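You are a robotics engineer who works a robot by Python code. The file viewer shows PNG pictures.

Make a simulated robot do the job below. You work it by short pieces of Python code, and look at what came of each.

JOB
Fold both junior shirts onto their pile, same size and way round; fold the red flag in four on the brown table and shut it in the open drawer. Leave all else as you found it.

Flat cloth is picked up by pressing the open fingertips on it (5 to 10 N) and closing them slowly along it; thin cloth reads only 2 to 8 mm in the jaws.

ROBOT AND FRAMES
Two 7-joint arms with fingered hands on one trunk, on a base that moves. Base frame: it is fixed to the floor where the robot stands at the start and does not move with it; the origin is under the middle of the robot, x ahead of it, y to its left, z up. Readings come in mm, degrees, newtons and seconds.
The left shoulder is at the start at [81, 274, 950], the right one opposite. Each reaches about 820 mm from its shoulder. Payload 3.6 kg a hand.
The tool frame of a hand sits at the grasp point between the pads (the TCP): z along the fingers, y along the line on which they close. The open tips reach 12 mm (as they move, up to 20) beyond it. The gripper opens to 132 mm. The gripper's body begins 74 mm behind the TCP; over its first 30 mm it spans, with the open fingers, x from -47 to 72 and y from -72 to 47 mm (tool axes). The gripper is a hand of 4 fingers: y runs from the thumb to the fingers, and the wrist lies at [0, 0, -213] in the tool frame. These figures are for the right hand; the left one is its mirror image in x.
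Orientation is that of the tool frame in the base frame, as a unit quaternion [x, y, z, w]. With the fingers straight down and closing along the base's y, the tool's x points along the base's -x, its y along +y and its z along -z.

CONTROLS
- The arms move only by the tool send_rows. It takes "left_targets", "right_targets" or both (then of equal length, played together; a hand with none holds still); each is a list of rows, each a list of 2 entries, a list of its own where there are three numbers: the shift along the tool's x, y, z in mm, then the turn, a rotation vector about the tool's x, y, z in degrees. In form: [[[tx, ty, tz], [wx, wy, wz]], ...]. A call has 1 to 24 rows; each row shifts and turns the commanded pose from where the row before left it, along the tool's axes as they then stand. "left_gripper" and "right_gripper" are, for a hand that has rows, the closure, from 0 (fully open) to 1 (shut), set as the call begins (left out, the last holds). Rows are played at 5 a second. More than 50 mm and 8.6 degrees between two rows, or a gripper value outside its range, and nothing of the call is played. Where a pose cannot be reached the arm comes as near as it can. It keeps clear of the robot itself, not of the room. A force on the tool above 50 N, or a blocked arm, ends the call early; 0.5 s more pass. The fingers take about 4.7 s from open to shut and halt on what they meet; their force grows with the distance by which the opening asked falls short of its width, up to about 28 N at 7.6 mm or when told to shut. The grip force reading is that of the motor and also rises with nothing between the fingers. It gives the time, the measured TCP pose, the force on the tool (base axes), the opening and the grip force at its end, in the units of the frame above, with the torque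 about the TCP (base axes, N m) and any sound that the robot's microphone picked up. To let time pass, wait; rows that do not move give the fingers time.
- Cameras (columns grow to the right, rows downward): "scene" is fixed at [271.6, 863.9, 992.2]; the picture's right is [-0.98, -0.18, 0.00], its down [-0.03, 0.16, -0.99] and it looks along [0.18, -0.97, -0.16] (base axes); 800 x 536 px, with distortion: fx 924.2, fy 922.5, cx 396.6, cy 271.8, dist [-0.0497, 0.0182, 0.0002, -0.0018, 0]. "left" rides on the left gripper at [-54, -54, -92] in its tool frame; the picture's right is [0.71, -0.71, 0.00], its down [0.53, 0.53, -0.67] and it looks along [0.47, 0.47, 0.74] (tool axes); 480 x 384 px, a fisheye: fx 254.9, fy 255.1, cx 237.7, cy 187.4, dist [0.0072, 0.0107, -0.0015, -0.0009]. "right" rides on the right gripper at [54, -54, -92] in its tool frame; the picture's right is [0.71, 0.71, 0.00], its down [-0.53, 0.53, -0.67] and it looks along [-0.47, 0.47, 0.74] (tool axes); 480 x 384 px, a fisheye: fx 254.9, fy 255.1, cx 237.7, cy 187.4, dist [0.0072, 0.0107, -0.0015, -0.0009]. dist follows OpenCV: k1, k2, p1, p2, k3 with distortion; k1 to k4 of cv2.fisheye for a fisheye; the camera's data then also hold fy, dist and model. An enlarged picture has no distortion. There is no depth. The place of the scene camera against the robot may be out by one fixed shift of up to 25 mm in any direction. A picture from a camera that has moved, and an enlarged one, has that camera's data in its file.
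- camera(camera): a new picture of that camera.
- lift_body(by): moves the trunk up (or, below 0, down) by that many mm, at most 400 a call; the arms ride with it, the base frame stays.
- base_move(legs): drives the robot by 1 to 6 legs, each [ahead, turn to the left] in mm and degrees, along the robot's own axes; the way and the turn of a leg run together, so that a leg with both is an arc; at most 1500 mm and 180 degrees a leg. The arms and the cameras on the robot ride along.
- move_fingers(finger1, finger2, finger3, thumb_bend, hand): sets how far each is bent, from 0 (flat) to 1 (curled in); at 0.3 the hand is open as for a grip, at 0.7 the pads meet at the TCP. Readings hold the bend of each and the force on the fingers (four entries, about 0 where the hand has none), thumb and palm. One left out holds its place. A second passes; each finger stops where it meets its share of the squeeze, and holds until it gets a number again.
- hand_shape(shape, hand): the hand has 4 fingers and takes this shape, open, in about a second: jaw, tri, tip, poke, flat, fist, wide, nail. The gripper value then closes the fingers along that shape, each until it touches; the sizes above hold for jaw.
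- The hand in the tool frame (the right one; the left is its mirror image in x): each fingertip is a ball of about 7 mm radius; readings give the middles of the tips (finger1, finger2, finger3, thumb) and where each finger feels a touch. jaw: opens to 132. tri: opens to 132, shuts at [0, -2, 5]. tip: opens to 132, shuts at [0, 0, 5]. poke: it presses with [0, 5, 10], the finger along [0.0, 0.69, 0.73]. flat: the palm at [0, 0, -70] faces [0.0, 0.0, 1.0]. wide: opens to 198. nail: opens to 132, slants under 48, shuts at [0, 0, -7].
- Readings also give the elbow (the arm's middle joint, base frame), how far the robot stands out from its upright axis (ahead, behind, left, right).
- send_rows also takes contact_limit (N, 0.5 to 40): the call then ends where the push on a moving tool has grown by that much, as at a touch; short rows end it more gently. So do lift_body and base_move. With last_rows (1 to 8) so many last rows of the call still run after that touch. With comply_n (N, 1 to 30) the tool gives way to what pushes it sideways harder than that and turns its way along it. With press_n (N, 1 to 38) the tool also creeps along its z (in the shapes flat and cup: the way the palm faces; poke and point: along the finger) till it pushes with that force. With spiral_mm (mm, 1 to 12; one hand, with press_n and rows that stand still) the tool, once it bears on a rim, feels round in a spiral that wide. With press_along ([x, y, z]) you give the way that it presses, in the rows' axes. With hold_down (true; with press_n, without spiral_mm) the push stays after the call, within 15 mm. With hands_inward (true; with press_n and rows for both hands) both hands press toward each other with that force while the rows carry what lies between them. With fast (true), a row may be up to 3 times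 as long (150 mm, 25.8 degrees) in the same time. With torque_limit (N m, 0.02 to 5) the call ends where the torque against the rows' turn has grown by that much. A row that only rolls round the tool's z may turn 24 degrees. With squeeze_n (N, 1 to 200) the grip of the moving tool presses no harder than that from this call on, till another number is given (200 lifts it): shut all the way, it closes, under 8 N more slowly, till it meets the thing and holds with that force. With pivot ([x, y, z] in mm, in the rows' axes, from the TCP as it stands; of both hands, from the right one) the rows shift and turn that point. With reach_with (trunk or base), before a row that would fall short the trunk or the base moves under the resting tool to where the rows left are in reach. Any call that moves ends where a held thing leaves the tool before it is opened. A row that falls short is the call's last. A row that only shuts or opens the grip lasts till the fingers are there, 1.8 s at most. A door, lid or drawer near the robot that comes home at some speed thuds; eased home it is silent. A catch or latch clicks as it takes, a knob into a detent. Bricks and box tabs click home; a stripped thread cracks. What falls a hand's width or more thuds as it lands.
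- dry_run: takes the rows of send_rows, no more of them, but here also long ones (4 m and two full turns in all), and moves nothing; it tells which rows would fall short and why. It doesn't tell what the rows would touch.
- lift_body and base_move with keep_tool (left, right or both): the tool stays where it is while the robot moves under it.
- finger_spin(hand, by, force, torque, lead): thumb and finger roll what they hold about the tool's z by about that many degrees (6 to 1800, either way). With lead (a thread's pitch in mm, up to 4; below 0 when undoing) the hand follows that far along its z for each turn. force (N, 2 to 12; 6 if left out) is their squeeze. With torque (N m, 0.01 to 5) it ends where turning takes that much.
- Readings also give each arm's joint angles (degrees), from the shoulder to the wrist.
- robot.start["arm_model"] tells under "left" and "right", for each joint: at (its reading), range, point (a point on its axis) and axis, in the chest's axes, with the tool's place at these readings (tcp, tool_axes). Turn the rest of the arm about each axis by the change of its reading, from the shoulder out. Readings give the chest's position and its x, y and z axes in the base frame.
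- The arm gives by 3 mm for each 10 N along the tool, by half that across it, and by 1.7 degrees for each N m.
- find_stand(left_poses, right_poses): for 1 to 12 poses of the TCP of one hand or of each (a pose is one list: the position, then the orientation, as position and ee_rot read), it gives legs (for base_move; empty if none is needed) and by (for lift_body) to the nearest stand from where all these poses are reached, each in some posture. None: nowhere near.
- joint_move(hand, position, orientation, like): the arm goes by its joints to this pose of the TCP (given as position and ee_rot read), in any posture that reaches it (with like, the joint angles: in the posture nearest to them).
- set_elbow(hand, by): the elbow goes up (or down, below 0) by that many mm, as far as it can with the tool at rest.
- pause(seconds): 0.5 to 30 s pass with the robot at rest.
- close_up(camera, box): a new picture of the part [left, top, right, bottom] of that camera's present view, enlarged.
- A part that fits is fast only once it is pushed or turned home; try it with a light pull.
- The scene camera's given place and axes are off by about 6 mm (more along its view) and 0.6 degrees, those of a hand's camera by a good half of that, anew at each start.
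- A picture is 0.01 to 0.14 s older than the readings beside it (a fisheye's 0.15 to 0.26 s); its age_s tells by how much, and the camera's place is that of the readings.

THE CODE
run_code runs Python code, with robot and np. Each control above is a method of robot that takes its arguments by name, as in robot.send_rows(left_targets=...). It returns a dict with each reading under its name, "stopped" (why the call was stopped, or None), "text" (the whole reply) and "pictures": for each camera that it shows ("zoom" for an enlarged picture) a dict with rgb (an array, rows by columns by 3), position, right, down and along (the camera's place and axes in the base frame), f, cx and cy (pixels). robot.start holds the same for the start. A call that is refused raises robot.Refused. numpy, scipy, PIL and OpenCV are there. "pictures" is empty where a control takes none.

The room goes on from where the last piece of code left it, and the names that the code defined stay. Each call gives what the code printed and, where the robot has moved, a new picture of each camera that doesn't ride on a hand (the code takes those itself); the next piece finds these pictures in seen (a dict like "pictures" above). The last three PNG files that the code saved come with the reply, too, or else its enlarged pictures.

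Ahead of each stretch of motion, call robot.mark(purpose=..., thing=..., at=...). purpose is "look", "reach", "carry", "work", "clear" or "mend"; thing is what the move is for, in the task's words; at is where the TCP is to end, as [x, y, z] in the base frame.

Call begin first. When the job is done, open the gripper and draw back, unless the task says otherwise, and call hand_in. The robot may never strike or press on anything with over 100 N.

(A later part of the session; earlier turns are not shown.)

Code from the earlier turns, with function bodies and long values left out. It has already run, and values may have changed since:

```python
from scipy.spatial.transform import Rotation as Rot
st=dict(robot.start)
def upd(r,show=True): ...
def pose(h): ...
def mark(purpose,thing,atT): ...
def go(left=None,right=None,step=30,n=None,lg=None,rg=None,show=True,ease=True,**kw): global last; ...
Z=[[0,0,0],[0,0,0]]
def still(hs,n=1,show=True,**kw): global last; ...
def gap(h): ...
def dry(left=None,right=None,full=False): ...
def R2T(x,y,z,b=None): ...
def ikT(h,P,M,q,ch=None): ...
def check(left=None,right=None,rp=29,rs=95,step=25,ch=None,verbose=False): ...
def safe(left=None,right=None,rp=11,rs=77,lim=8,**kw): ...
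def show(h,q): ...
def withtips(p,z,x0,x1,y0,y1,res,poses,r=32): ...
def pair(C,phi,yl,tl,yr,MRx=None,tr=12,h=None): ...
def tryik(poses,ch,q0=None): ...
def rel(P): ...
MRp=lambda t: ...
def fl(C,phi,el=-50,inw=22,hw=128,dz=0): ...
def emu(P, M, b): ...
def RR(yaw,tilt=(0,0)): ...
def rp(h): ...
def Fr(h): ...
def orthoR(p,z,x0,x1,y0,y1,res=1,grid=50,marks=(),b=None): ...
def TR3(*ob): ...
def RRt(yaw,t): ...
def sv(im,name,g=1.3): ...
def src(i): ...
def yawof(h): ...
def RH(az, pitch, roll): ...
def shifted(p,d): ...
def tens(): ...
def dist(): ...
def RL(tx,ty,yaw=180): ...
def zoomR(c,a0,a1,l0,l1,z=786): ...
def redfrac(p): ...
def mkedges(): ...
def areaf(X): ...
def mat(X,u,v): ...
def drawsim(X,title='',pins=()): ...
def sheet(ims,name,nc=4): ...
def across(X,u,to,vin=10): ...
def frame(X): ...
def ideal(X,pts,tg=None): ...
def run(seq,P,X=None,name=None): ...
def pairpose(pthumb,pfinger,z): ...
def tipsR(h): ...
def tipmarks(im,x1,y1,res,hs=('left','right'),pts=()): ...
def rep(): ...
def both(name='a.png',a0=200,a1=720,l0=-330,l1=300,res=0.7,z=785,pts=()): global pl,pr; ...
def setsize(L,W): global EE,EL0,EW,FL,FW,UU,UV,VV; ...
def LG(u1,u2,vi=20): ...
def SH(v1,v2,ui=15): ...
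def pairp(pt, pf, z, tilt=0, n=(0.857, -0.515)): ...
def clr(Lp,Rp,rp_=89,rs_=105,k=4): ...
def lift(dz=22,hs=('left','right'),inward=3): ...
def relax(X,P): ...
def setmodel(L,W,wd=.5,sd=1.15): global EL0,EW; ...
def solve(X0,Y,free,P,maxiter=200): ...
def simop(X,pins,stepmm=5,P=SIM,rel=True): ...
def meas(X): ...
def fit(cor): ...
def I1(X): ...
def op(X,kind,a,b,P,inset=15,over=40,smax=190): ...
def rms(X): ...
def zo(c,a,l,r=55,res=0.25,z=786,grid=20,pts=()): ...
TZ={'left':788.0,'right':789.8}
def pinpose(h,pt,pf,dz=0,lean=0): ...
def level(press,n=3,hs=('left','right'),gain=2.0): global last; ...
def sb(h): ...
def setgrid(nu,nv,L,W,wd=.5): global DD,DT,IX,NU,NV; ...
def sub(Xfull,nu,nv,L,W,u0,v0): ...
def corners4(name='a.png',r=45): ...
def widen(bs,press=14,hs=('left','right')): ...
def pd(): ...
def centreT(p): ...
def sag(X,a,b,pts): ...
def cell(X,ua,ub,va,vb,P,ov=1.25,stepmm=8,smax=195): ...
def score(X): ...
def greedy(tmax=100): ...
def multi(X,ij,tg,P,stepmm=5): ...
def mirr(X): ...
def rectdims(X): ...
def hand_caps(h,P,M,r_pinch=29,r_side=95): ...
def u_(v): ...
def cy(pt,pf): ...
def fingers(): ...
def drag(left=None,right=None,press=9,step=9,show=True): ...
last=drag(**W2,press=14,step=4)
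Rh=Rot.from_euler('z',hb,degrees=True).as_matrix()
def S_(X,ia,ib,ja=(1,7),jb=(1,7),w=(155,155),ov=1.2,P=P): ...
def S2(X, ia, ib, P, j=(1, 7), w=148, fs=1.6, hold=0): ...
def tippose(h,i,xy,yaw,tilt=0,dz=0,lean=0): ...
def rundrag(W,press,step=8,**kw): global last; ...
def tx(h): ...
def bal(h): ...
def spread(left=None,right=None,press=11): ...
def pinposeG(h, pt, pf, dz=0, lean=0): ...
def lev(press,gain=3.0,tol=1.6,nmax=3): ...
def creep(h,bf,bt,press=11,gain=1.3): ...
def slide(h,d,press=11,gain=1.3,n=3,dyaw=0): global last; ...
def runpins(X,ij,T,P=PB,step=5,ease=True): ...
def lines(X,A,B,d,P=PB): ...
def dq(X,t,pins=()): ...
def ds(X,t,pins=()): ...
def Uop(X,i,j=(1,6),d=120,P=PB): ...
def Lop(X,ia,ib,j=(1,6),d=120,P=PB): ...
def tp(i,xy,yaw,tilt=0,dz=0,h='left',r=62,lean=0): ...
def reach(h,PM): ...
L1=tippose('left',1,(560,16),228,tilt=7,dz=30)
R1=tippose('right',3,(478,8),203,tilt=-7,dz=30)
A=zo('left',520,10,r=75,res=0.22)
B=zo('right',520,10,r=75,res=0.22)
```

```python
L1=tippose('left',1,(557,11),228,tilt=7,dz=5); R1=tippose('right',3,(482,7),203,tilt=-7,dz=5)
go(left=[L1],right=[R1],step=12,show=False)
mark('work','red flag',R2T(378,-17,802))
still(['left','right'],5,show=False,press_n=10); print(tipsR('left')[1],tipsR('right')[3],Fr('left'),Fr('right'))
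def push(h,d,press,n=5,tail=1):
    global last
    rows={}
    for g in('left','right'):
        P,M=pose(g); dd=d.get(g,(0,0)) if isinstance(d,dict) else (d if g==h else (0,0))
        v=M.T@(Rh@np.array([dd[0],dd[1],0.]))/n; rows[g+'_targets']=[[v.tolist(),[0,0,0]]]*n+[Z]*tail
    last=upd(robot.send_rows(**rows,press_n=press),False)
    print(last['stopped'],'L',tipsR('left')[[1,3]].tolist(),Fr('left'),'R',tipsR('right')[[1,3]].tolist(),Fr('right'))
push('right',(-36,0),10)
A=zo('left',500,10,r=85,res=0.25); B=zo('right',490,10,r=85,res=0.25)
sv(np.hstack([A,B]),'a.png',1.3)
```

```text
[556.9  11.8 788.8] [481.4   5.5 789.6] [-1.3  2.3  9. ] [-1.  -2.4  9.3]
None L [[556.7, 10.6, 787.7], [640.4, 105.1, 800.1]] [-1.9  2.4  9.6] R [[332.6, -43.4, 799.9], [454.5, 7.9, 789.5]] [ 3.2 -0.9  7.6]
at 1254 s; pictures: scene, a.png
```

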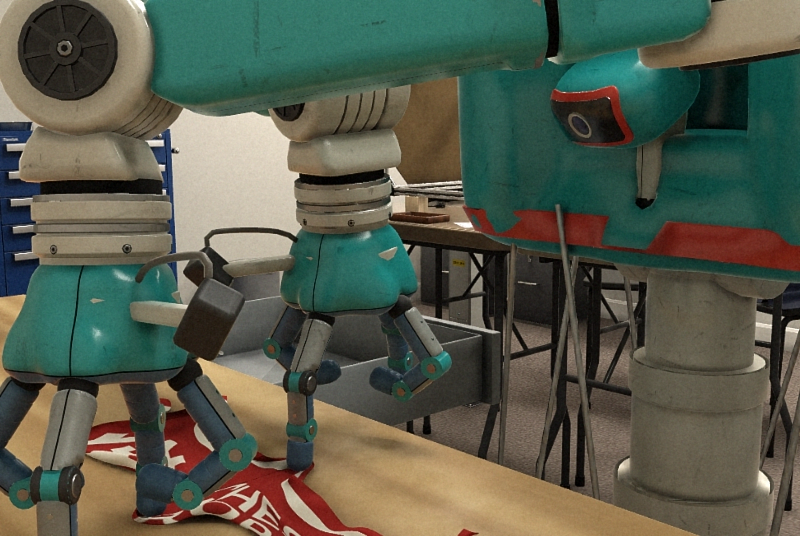

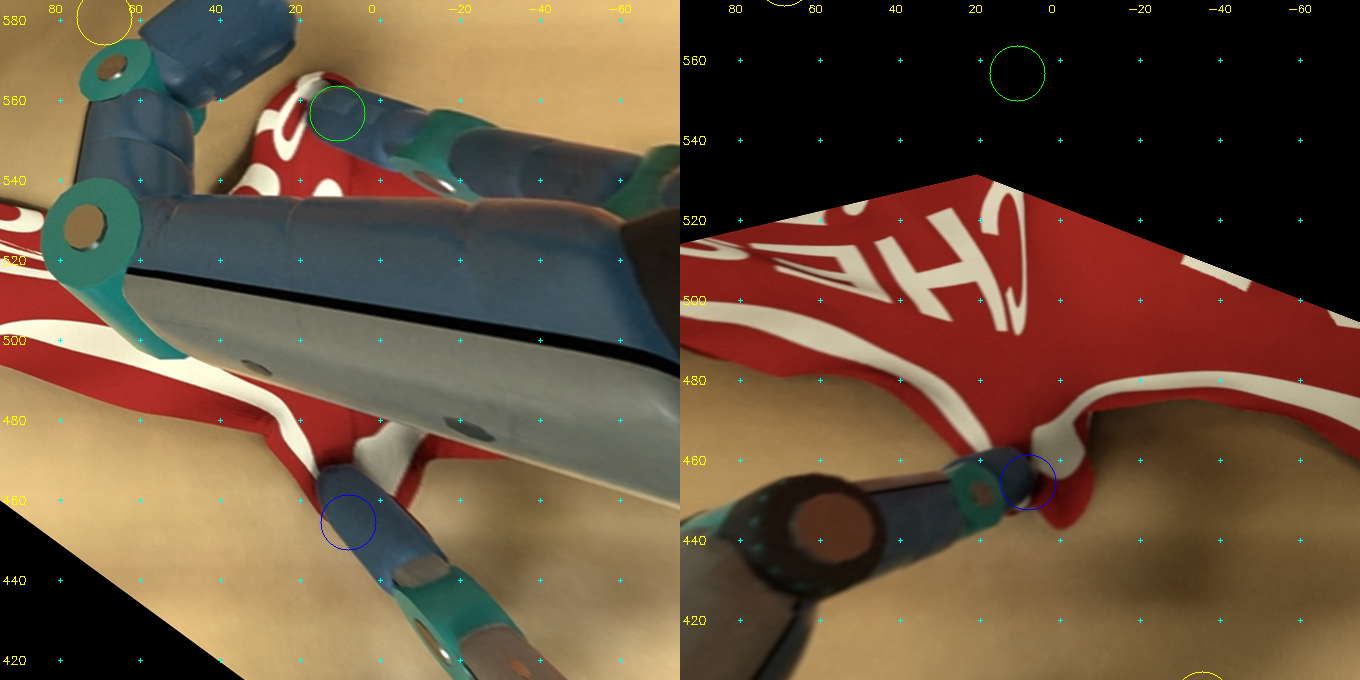

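```python
still(['left','right'],3,show=False,press_n=16)
push('right',(-14,0),16,n=3)
A=zo('left',500,10,r=85,res=0.25); B=zo('right',470,10,r=85,res=0.25)
sv(np.hstack([A,B]),'a.png',1.3)
z=robot.close_up(camera='scene',box=[100,380,400,536])['pictures']['zoom']; sv(z['rgb'],'c.png',1.3)
```

```text
None L [[555.1, 10.7, 788.6], [640.7, 105.7, 797.8]] [-1.5  3.7 16.4] R [[318.8, -43.0, 795.5], [446.0, 9.6, 788.9]] [ 4.7 -2.1 14. ]
at 1256 s; pictures: scene, a.png, c.png
```

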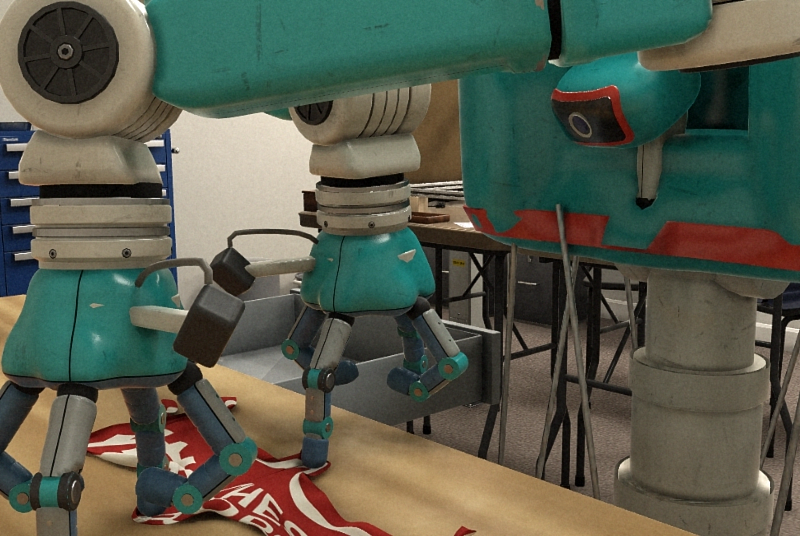

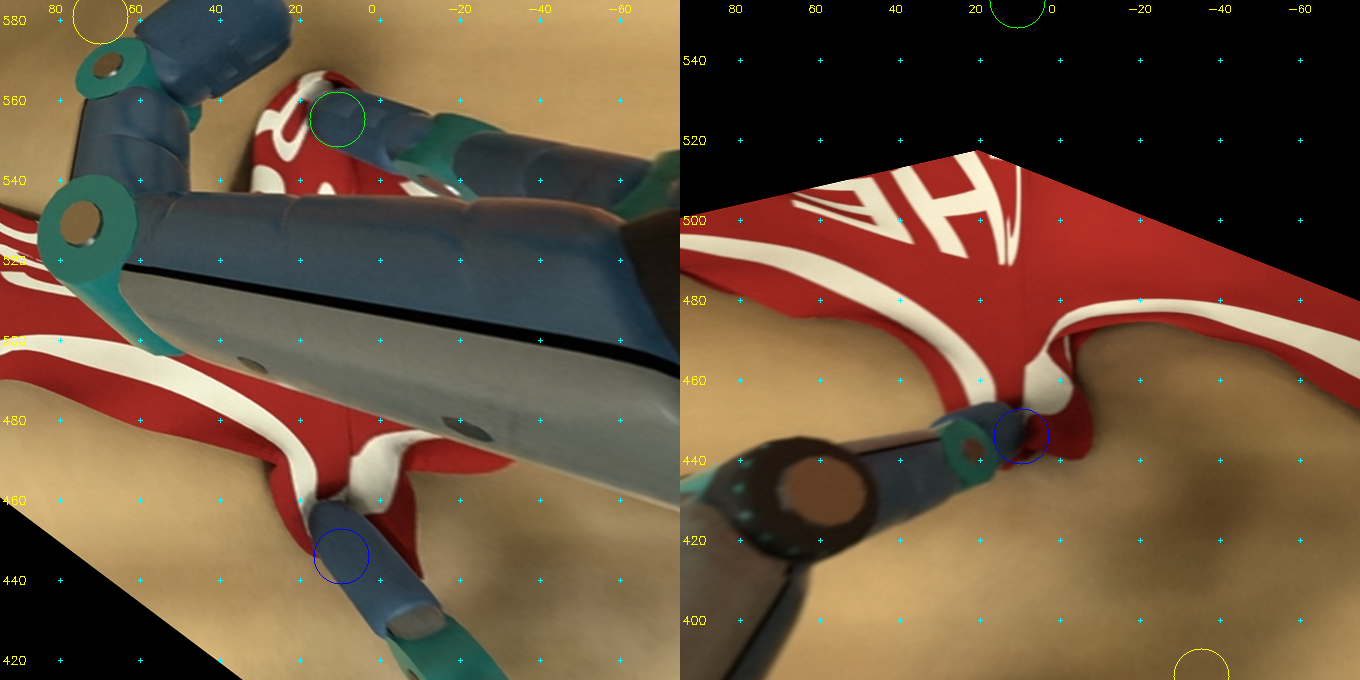

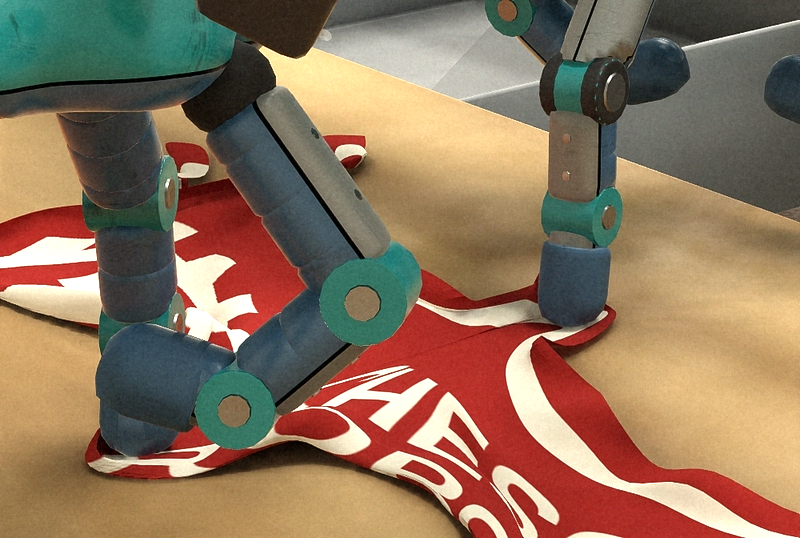

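```python
push('right',(-12,0),16,n=3)
z=robot.close_up(camera='scene',box=[100,380,400,536])['pictures']['zoom']; sv(z['rgb'],'c.png',1.3)
push('right',(17,0),10,n=3)
mark('reach','red flag',R2T(430,110,835))
Pl,Ml=pose('left'); Pr,Mr=pose('right')
go(left=[(Pl+[0,0,25],Ml)],right=[(Pr+[0,0,25],Mr)],step=12,show=False)
both('b.png',a0=360,a1=620,l0=-240,l1=240,res=0.5)
```

```text
None L [[554.5, 9.9, 786.9], [640.4, 105.4, 797.5]] [-1.7  3.3 15.6] R [[307.9, -43.2, 793.7], [437.3, 10.3, 789.4]] [ 5.9 -1.3 14.4]
None L [[554.3, 9.9, 787.3], [639.9, 105.6, 799.3]] [-1.9  2.2 10.8] R [[322.1, -40.9, 800.1], [439.2, 11.2, 788.9]] [-1.4  2.8 17.6]
at 1259 s; pictures: scene, c.png, b.png
```

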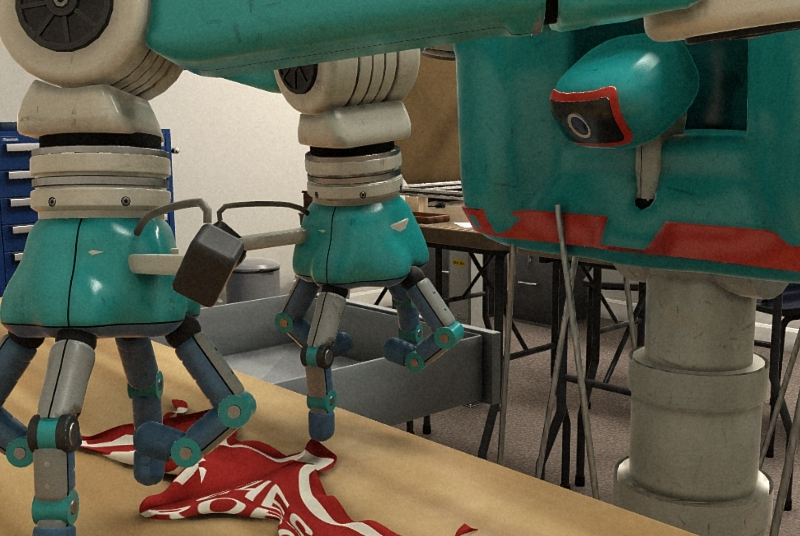

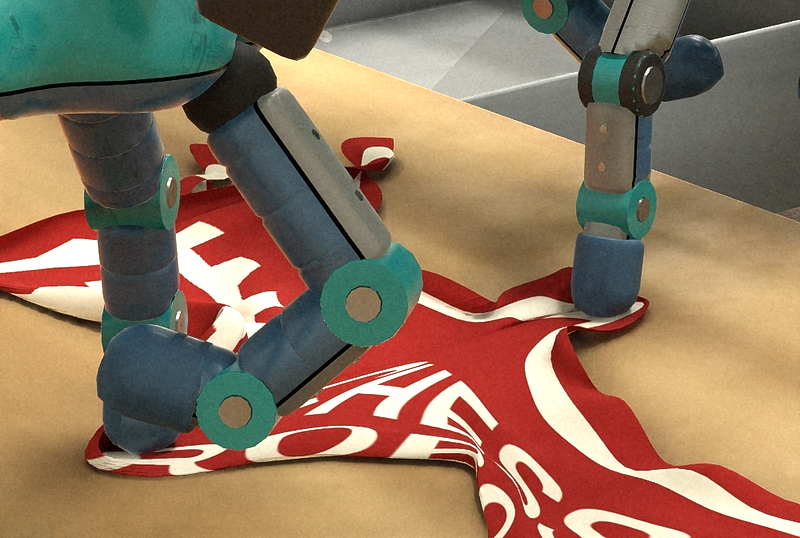

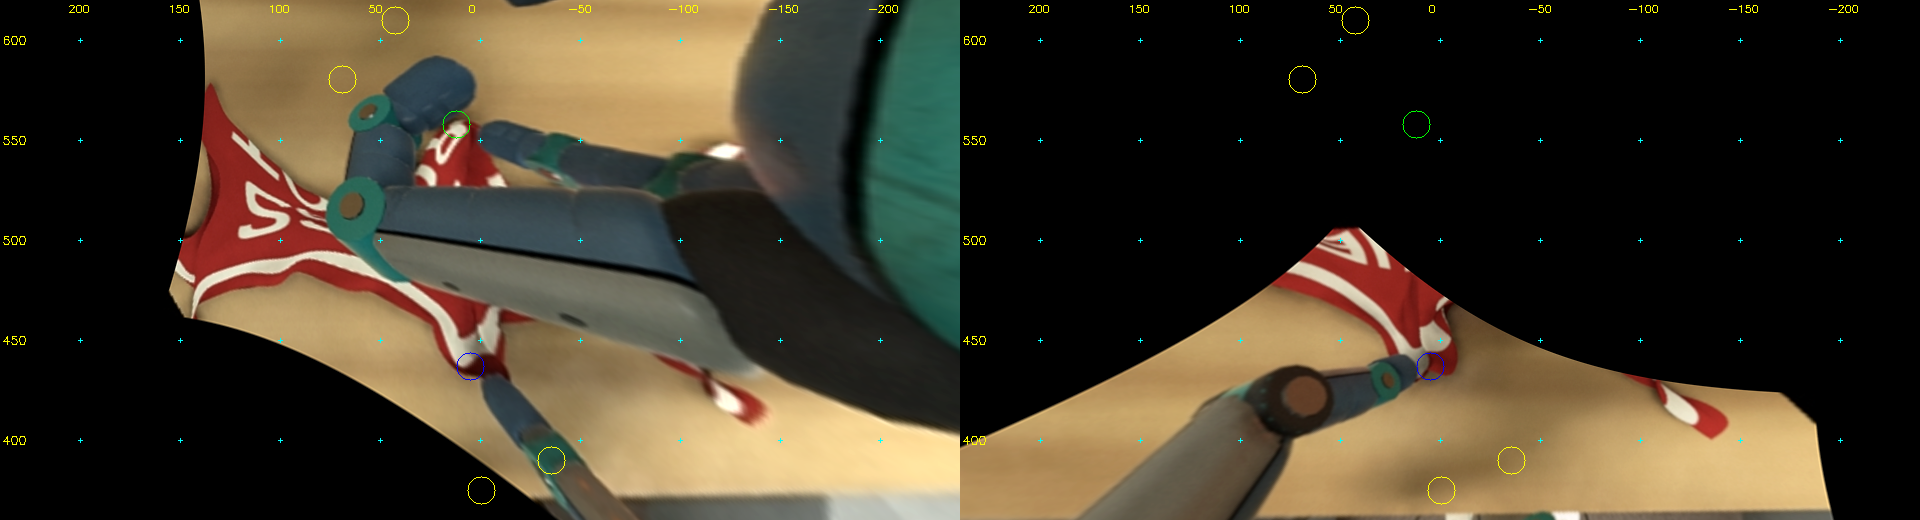

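```python
L1=tippose('left',1,(552,127),222,tilt=7,dz=28); R1=tippose('right',3,(484,136),203,tilt=-7,dz=28)
r=safe(left=[L1],right=[R1],**fingers())
A=zo('left',515,130,r=75,res=0.22); B=zo('right',515,130,r=75,res=0.22)
sv(np.hstack([A,B]),'a.png',1.3)
both('b.png',a0=360,a1=620,l0=-240,l1=240,res=0.5)
```

```text
n 5 hands (21.5, 'palm', 'cam', 4) arms (15.5, 'fore', 'wrist', 4) ik err 0.0 q end {'left': [83, 32, -76, 62, -99, 83, 89], 'right': [94, -3, -80, 50, -84, 87, 48]}
[4 rows] right hand would fall short: row 4 (row 4: the arm would meet the robot's body; short by 4.0 mm and 0.0 degrees; the last pose is in reach with the trunk moved by -250.0 mm; with reach_with the robot looks for a place from which the rows are in reach)
NOT RUN
at 1259 s; pictures: scene, a.png, b.png
```

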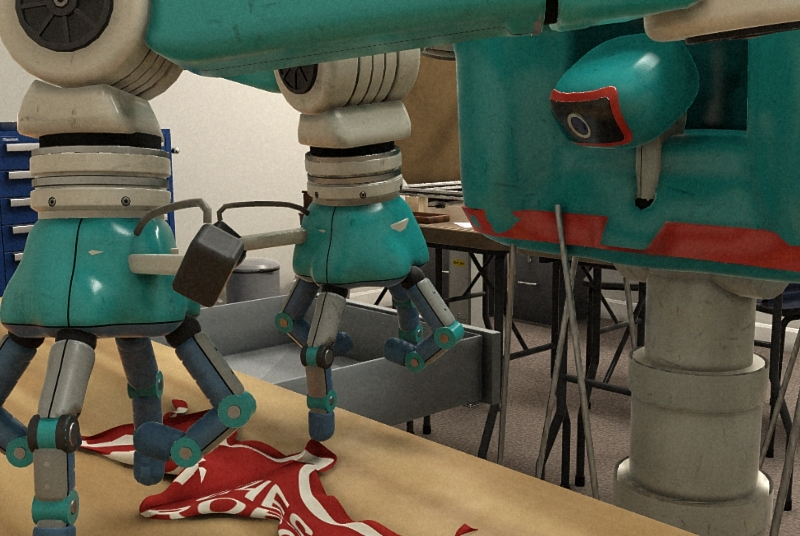

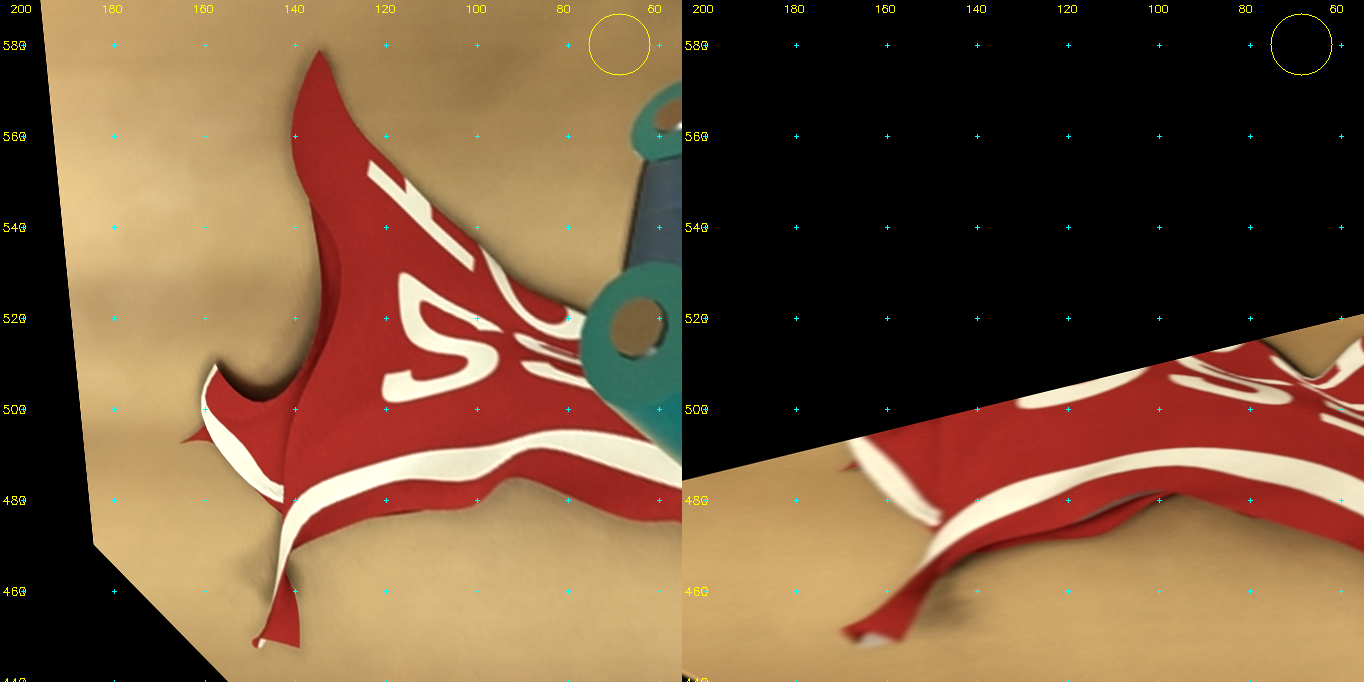

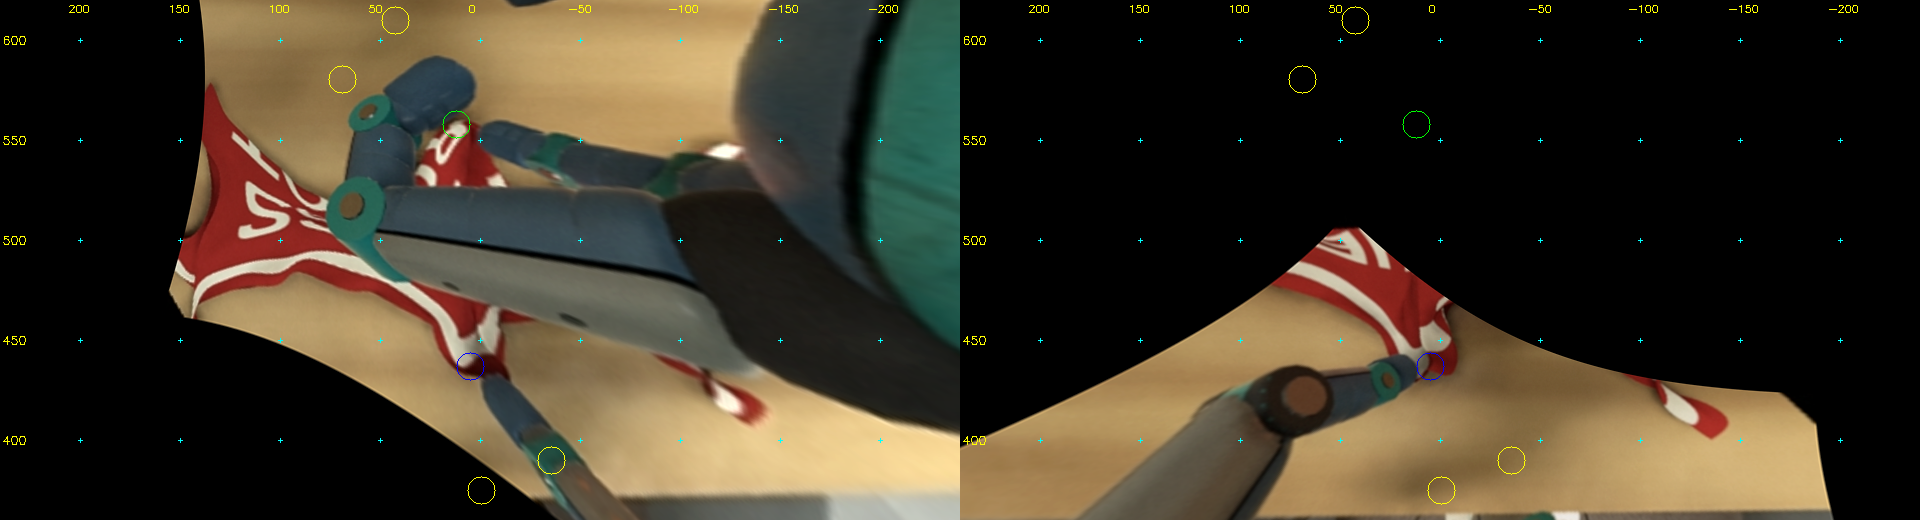

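```python
for yr,ln in ((212,-6),(212,-10),(220,-6),(205,-10)):
    L1=tippose('left',1,(555,130),215,tilt=7,dz=28); R1=tippose('right',3,(479,139),yr,tilt=-7,dz=28,lean=ln)
    R2=tippose('right',3,(479,139),yr,tilt=-7,dz=0,lean=ln); R3=tippose('right',3,(425,139),yr,tilt=-7,dz=0,lean=ln); L2=tippose('left',1,(555,130),215,tilt=7,dz=0)
    print(yr,ln,(R1[1][:,2]@Rh).round(2)); check(left=[L1,L2,L2],right=[R1,R2,R3],**fingers()); dry(left=[L1,L2,L2],right=[R1,R2,R3])
```

```text
212 -6 [-0.16  0.02 -0.99]
n 9 hands (19.8, 'palm', 'cam', 5) arms (26.8, 'fore', 'wrist', 5) ik err 0.0 q end {'left': [81, 29, -77, 57, -100, 79, 80], 'right': [89, 3, -81, 69, -86, 81, 50]}
[6 rows] every row is in reach
212 -10 [-0.19  0.08 -0.98]
n 9 hands (22.9, 'palm', 'cam', 5) arms (32.5, 'fore', 'wrist', 5) ik err 0.0 q end {'left': [81, 29, -77, 57, -100, 79, 80], 'right': [87, 5, -80, 70, -85, 79, 48]}
[6 rows] every row is in reach
220 -6 [-0.16  0.   -0.99]
n 9 hands (9.4, 'palm', 'cam', 5) arms (25.1, 'fore', 'wrist', 5) ik err 0.0 q end {'left': [81, 29, -77, 57, -100, 79, 80], 'right': [89, 3, -81, 68, -86, 82, 41]}
[6 rows] every row is in reach
205 -10 [-0.18  0.1  -0.98]
n 9 hands (32.4, 'palm', 'cam', 4) arms (34.6, 'fore', 'wrist', 4) ik err 0.0 q end {'left': [81, 29, -77, 57, -100, 79, 80], 'right': [87, 5, -80, 72, -86, 77, 56]}
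[7 rows] every row is in reach
at 1259 s; pictures: scene
```

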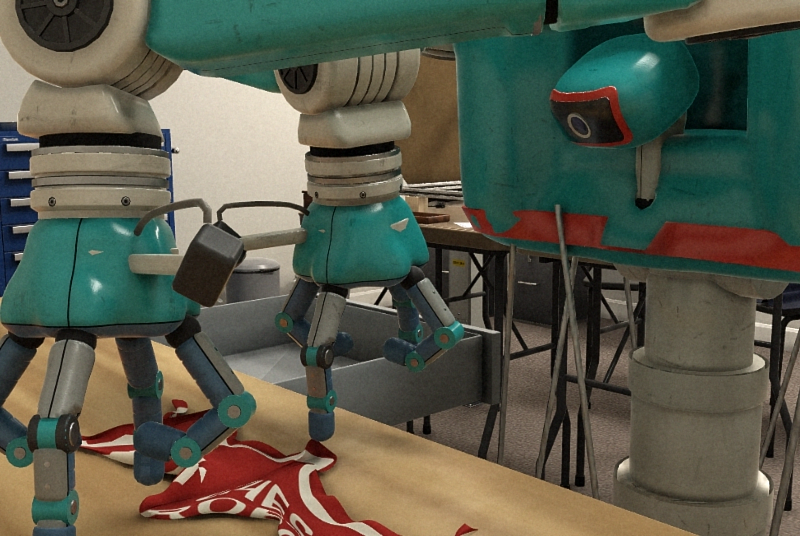

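```python
L1=tippose('left',1,(555,130),215,tilt=7,dz=24); R1=tippose('right',3,(479,139),206,tilt=-8,dz=24,lean=-7)
r=safe(left=[L1],right=[R1],**fingers())
A=zo('left',515,130,r=75,res=0.22); B=zo('right',515,130,r=75,res=0.22)
sv(np.hstack([A,B]),'a.png',1.3)
```

```text
n 5 hands (26.5, 'palm', 'cam', 4) arms (26.3, 'fore', 'wrist', 4) ik err 0.0 q end {'left': [83, 31, -76, 59, -99, 81, 80], 'right': [91, 0, -78, 53, -82, 84, 43]}
[4 rows] every row is in reach
t=1260.6 stop=None baseT=[-353.2  697.6   -0.8] chestz=1090.7
 left: T=[254.3 855.1 824.5] z_ax=[ 0.11  0.07 -0.99] y_ax=[-0.82 -0.56 -0.13] F=[-0.4  0.6  0.5] open=59.2 ff=0.0 q=[83, 31, -77, 60, -99, 81, 81]
 right: T=[ 72.6 802.3 827. ] z_ax=[-0.18  0.04 -0.98] y_ax=[-0.89 -0.44  0.14] F=[-0.8 -0.9  0. ] open=58.6 ff=0.0 q=[92, 0, -78, 53, -82, 84, 43]
  >> stops so far: 2, the hardest at 73 N
at 1261 s; pictures: scene, a.png
```

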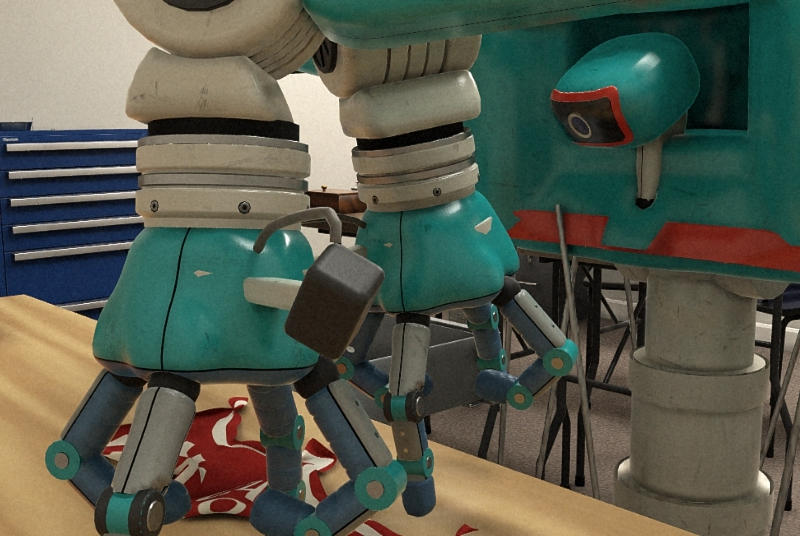

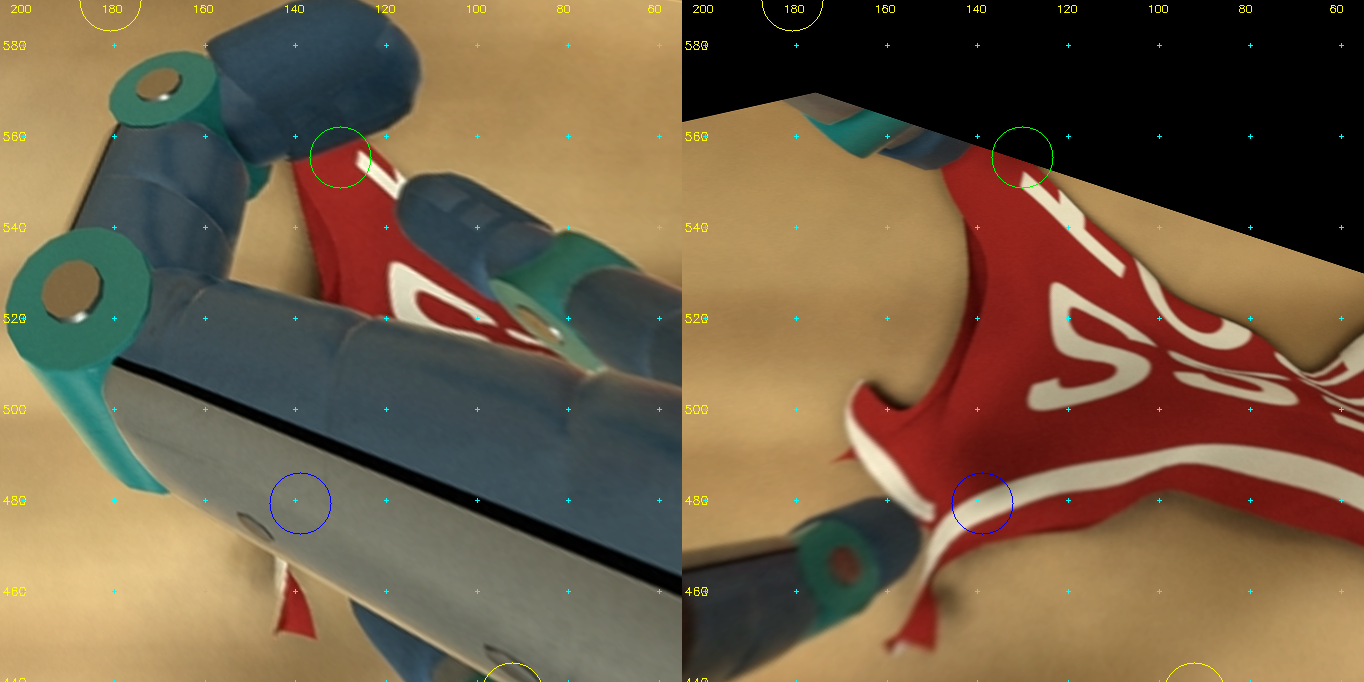

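```python
L1=tippose('left',1,(555,131),215,tilt=7,dz=4); R1=tippose('right',3,(483,140),206,tilt=-8,dz=4,lean=-7)
go(left=[L1],right=[R1],step=12,show=False)
mark('work','red flag',R2T(375,115,802))
still(['left','right'],5,show=False,press_n=15); print(tipsR('left')[1],tipsR('right')[3],Fr('left'),Fr('right'))
push('right',(-44,2),15,n=6)
A=zo('left',500,130,r=85,res=0.25); B=zo('right',480,130,r=85,res=0.25)
sv(np.hstack([A,B]),'a.png',1.3)
z=robot.close_up(camera='scene',box=[250,380,550,536])['pictures']['zoom']; sv(z['rgb'],'c.png',1.3)
```

```text
[554.8 131.1 788.5] [482.3 141.4 790.1] [ 0.8  1.4 13.5] [-1.7 -3.6 14.6]
None L [[550.6, 129.5, 788.8], [658.0, 203.2, 797.8]] [-1.2  2.5 14.8] R [[328.8, 86.0, 800.2], [451.6, 146.8, 789.4]] [ 5.2 -1.8 10.4]
at 1265 s; pictures: scene, a.png, c.png
```

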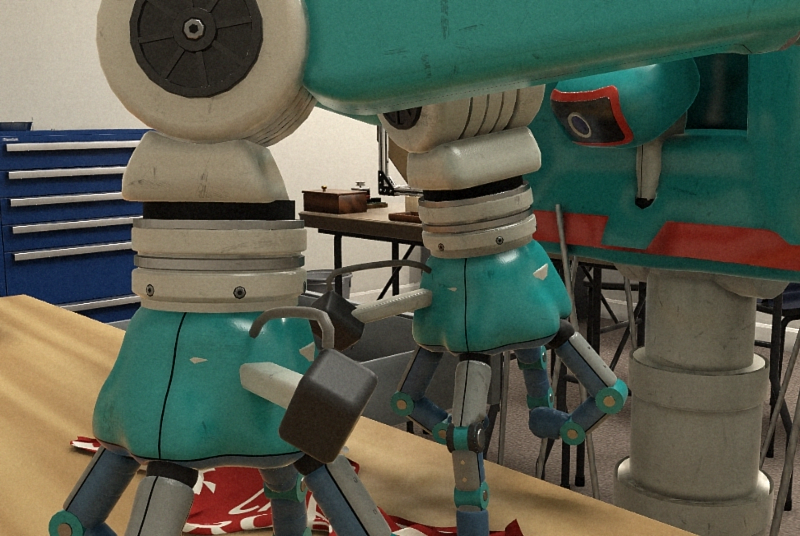

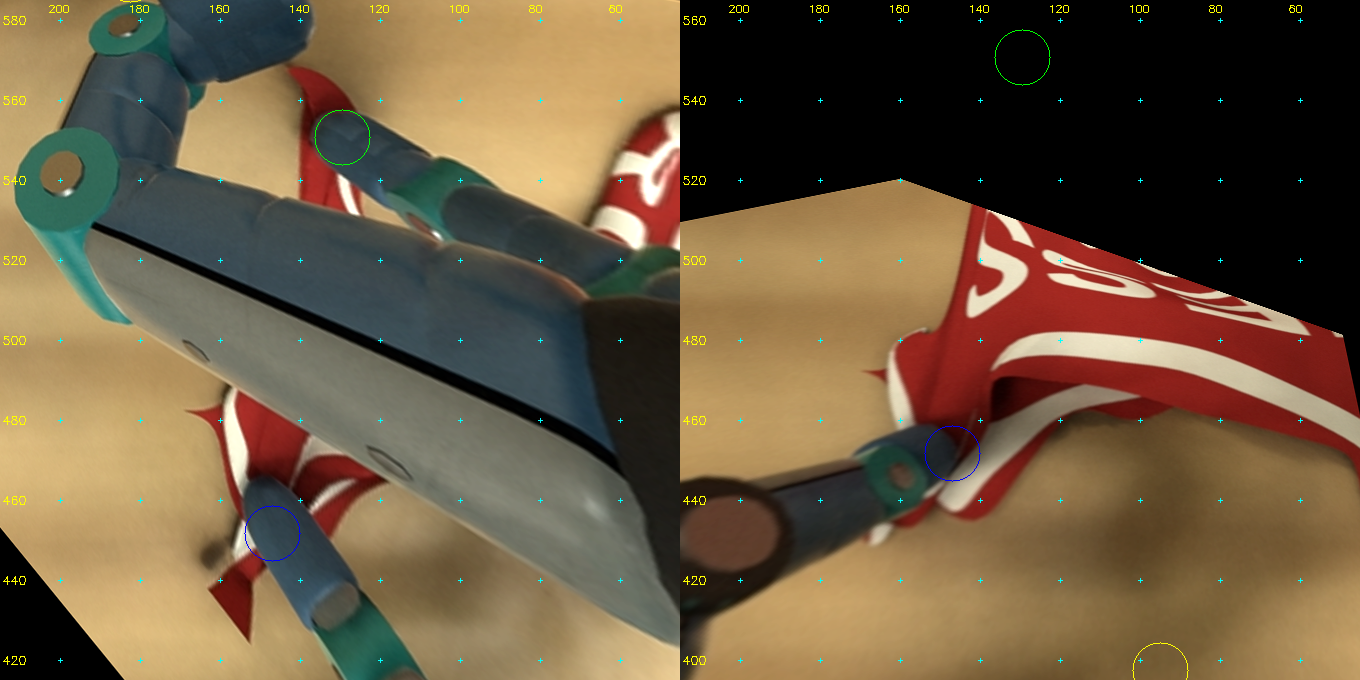

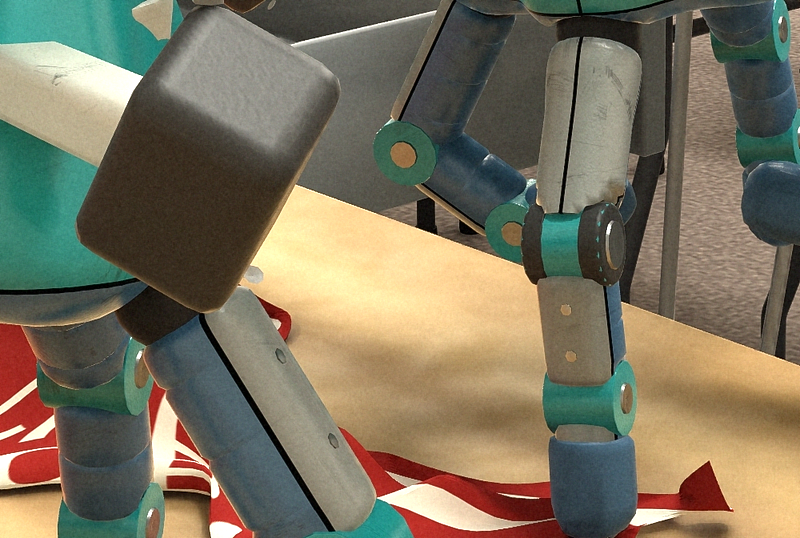

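```python
push('right',(17,0),9,n=4)
mark('reach','red flag',R2T(500,150,850))
Pl,Ml=pose('left'); Pr,Mr=pose('right')
go(left=[(Pl+[0,0,22],Ml)],right=[(Pr+[0,0,22],Mr)],step=12,show=False)
L1=(R2T(505,165,875),RR(183)); R1=(R2T(490,-5,875),RR(180))
r=safe(left=[(R2T(560,200,865),RR(195)),L1],right=[(R2T(420,30,865),RR(190)),R1],**fingers())
both('b.png',a0=380,a1=620,l0=-160,l1=240,res=0.42)
```

```text
None L [[549.0, 128.9, 788.5], [656.0, 202.9, 799.4]] [-1.4  1.4 10.1] R [[341.8, 87.9, 802.3], [454.7, 146.2, 788.6]] [-3.1 -0.3 13. ]
n 7 hands (36.9, 'sideA', 'sideB', 6) arms (70.5, 'fore', 'wrist', 0) ik err 0.0 q end {'left': [83, 45, -73, 89, -91, 87, 64], 'right': [94, 22, -80, 74, -86, 84, 70]}
[5 rows] every row is in reach
t=1268.9 stop=None baseT=[-353.2  697.6   -0.8] chestz=1090.8
 left: T=[153.7 855.5 875.8] z_ax=[ 0.01  0.   -1.  ] y_ax=[-1.   -0.04 -0.01] F=[-0.7  0.5  0.4] open=59.2 ff=0.0 q=[83, 46, -73, 90, -91, 87, 64]
 right: T=[136.6 685.5 875.3] z_ax=[-0.  0. -1.] y_ax=[-1.    0.01  0.  ] F=[-0.8 -1.2 -0.7] open=58.6 ff=0.1 q=[94, 22, -80, 74, -86, 84, 70]
  >> stops so far: 2, the hardest at 73 N
at 1269 s; pictures: scene, b.png
```

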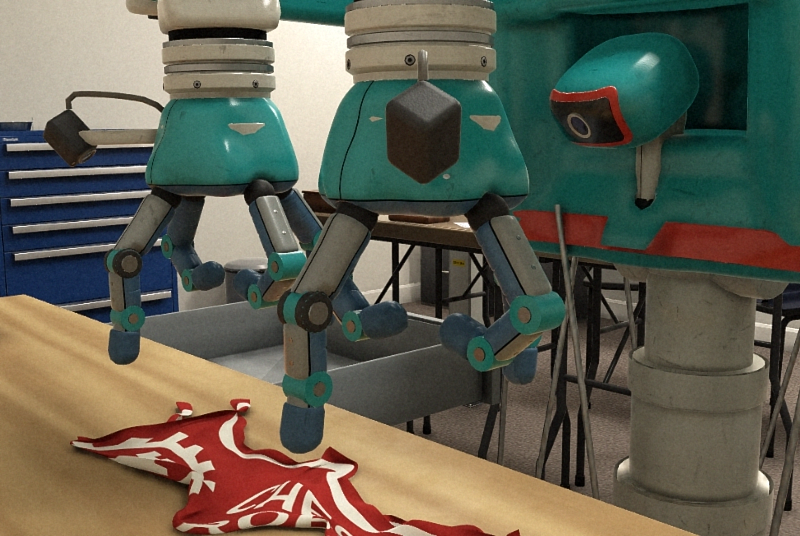

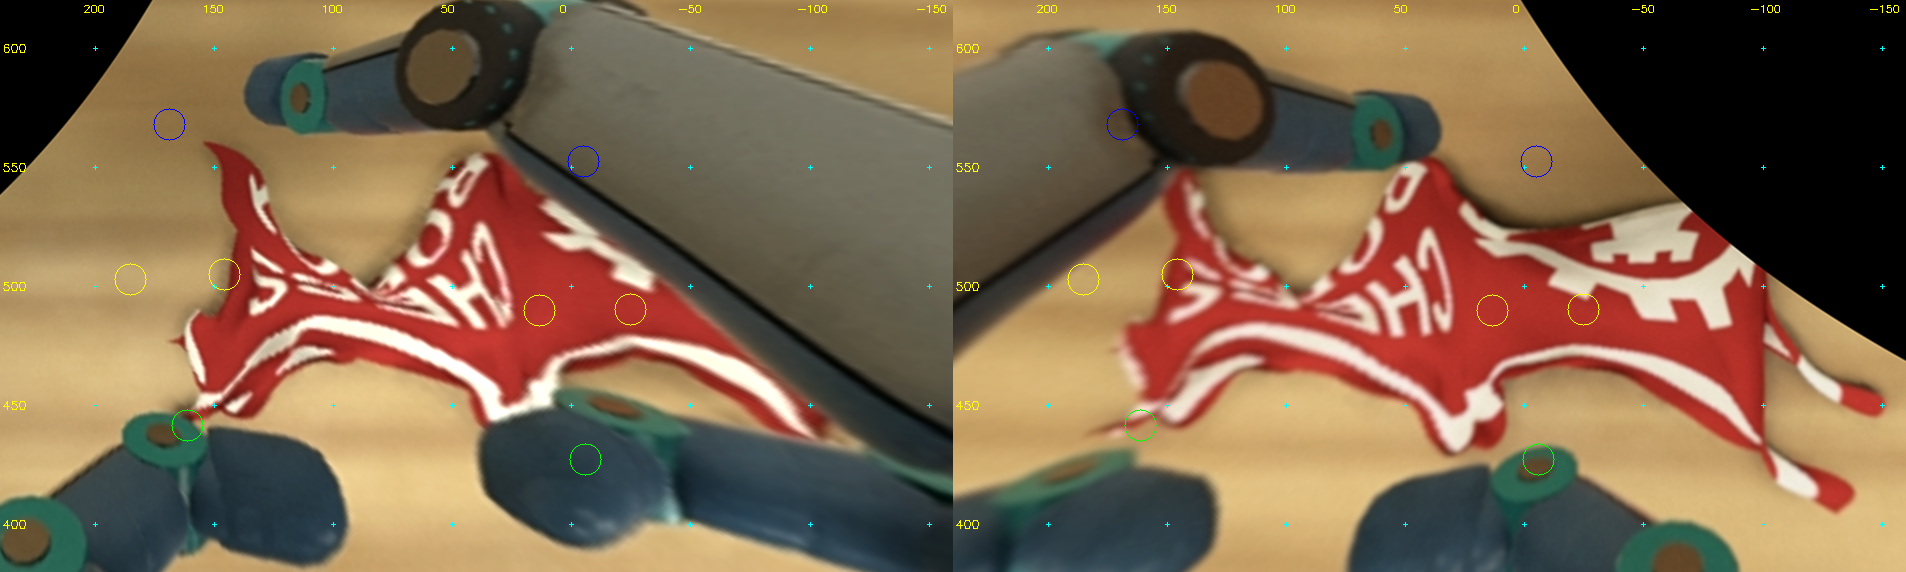

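```python
A=zo('left',498,135,r=72,res=0.2); B=zo('right',492,35,r=72,res=0.2)
sv(np.hstack([A,B]),'a.png',1.25)
A=zo('right',498,135,r=72,res=0.2); B=zo('left',492,35,r=72,res=0.2)
sv(np.hstack([A,B]),'b.png',1.25)
for ll in (6,8,10):
    print(ll,clr(pinposeG('left',(545,136),(456,145),lean=ll),pinposeG('right',(543,40),(443,26),lean=-ll),50,-1,3))
```

```text
6 [(('sideA', 'sideB'), -10.8), (('palm', 'sideB'), 21.5), (('sideA', 'palm'), 22.1)]
8 [(('sideA', 'sideB'), -8.4), (('palm', 'sideB'), 25.0), (('sideA', 'palm'), 25.4)]
10 [(('sideA', 'sideB'), -5.3), (('palm', 'sideB'), 28.7), (('sideA', 'palm'), 29.0)]
at 1269 s; pictures: a.png, b.png
```

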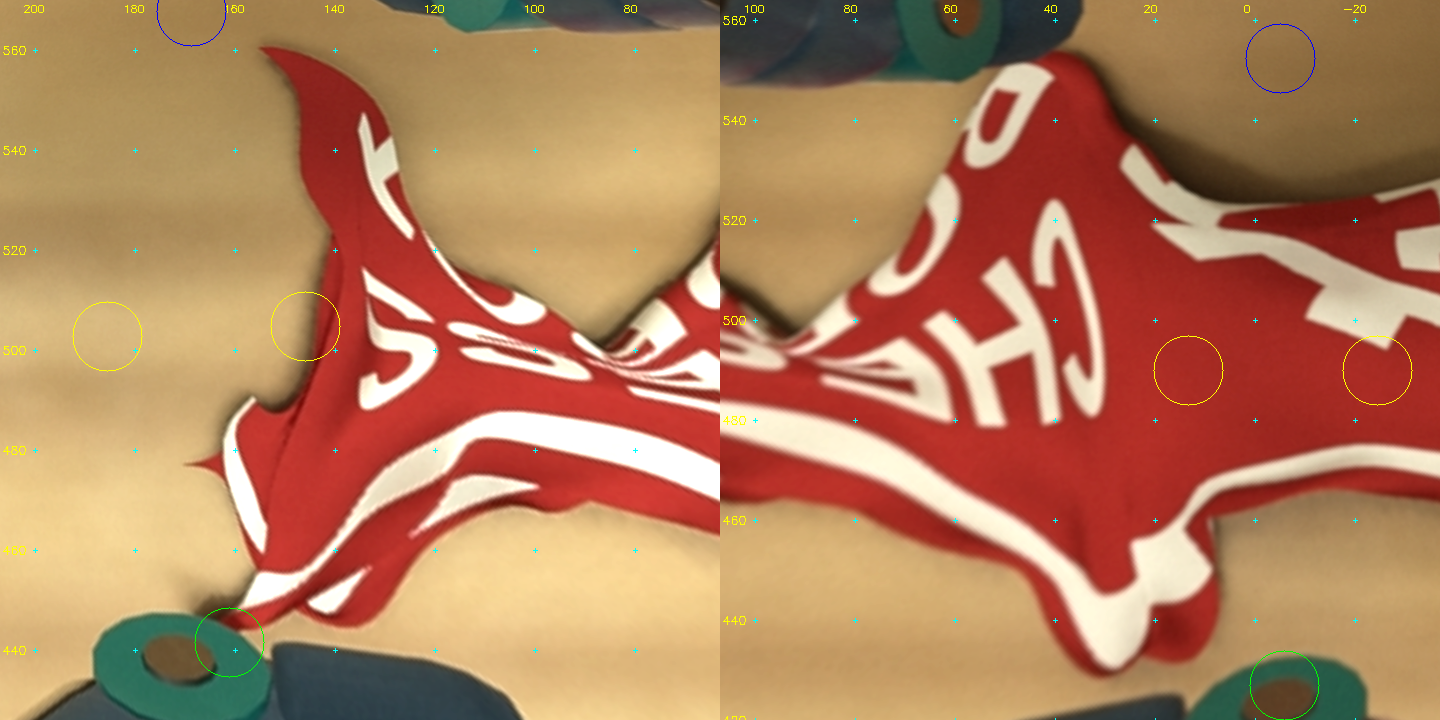

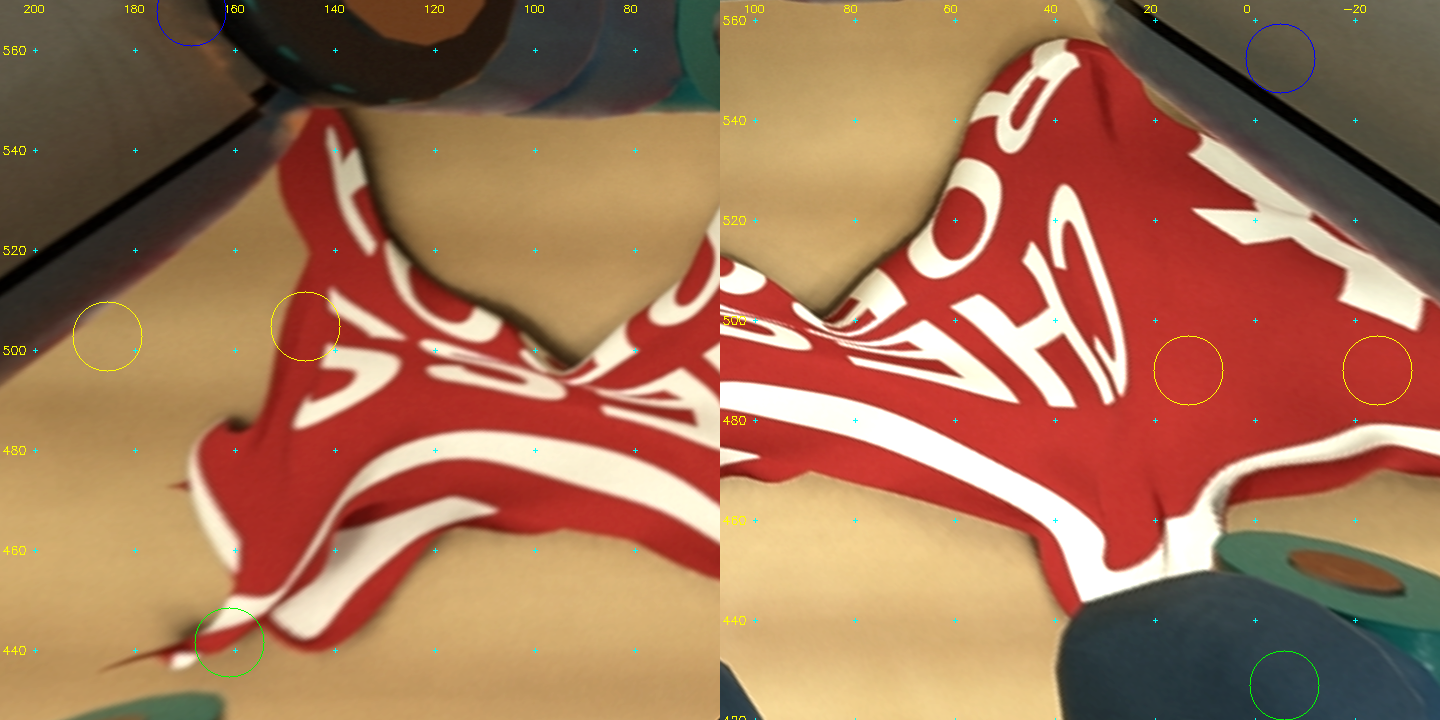

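```python
def pinposeA(h,pt,pf,rt,rf,dz=0,lean=0):
    P,M=pinposeG(h,pt,pf,dz,lean); return (P-M@np.array([0,(rf-rt)/2,0]),M)
for ll in (4,6,8):
    for (rt,rf),(rt2,rf2) in (((36,54),(61,39)),((38,52),(64,36)),((33,57),(64,36))):
        print(ll,rt,rt2,clr(pinposeA('left',(545,137),(456,144),rt,rf,lean=ll),pinposeA('right',(543,39),(443,26),rt2,rf2,lean=-ll),50,-1,3))
```

```text
4 36 61 [(('sideA', 'sideB'), 8.3), (('palm', 'palm'), 19.0), (('sideA', 'palm'), 22.7)]
4 38 64 [(('sideA', 'sideB'), 9.3), (('palm', 'palm'), 19.7), (('sideA', 'palm'), 23.4)]
4 33 64 [(('sideA', 'sideB'), 14.2), (('palm', 'palm'), 20.5), (('sideA', 'palm'), 24.6)]
6 36 61 [(('sideA', 'sideB'), 8.8), (('sideA', 'palm'), 25.6), (('palm', 'palm'), 26.4)]
6 38 64 [(('sideA', 'sideB'), 9.8), (('sideA', 'palm'), 26.3), (('palm', 'palm'), 27.1)]
6 33 64 [(('sideA', 'sideB'), 14.6), (('sideA', 'palm'), 27.4), (('palm', 'palm'), 27.9)]
8 36 61 [(('sideA', 'sideB'), 9.8), (('sideA', 'palm'), 28.8), (('palm', 'sideB'), 31.1)]
8 38 64 [(('sideA', 'sideB'), 10.9), (('sideA', 'palm'), 29.5), (('palm', 'sideB'), 31.9)]
8 33 64 [(('sideA', 'sideB'), 15.5), (('sideA', 'palm'), 30.5), (('palm', 'sideB'), 33.6)]
at 1269 s; pictures: none, as the robot has not moved
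```

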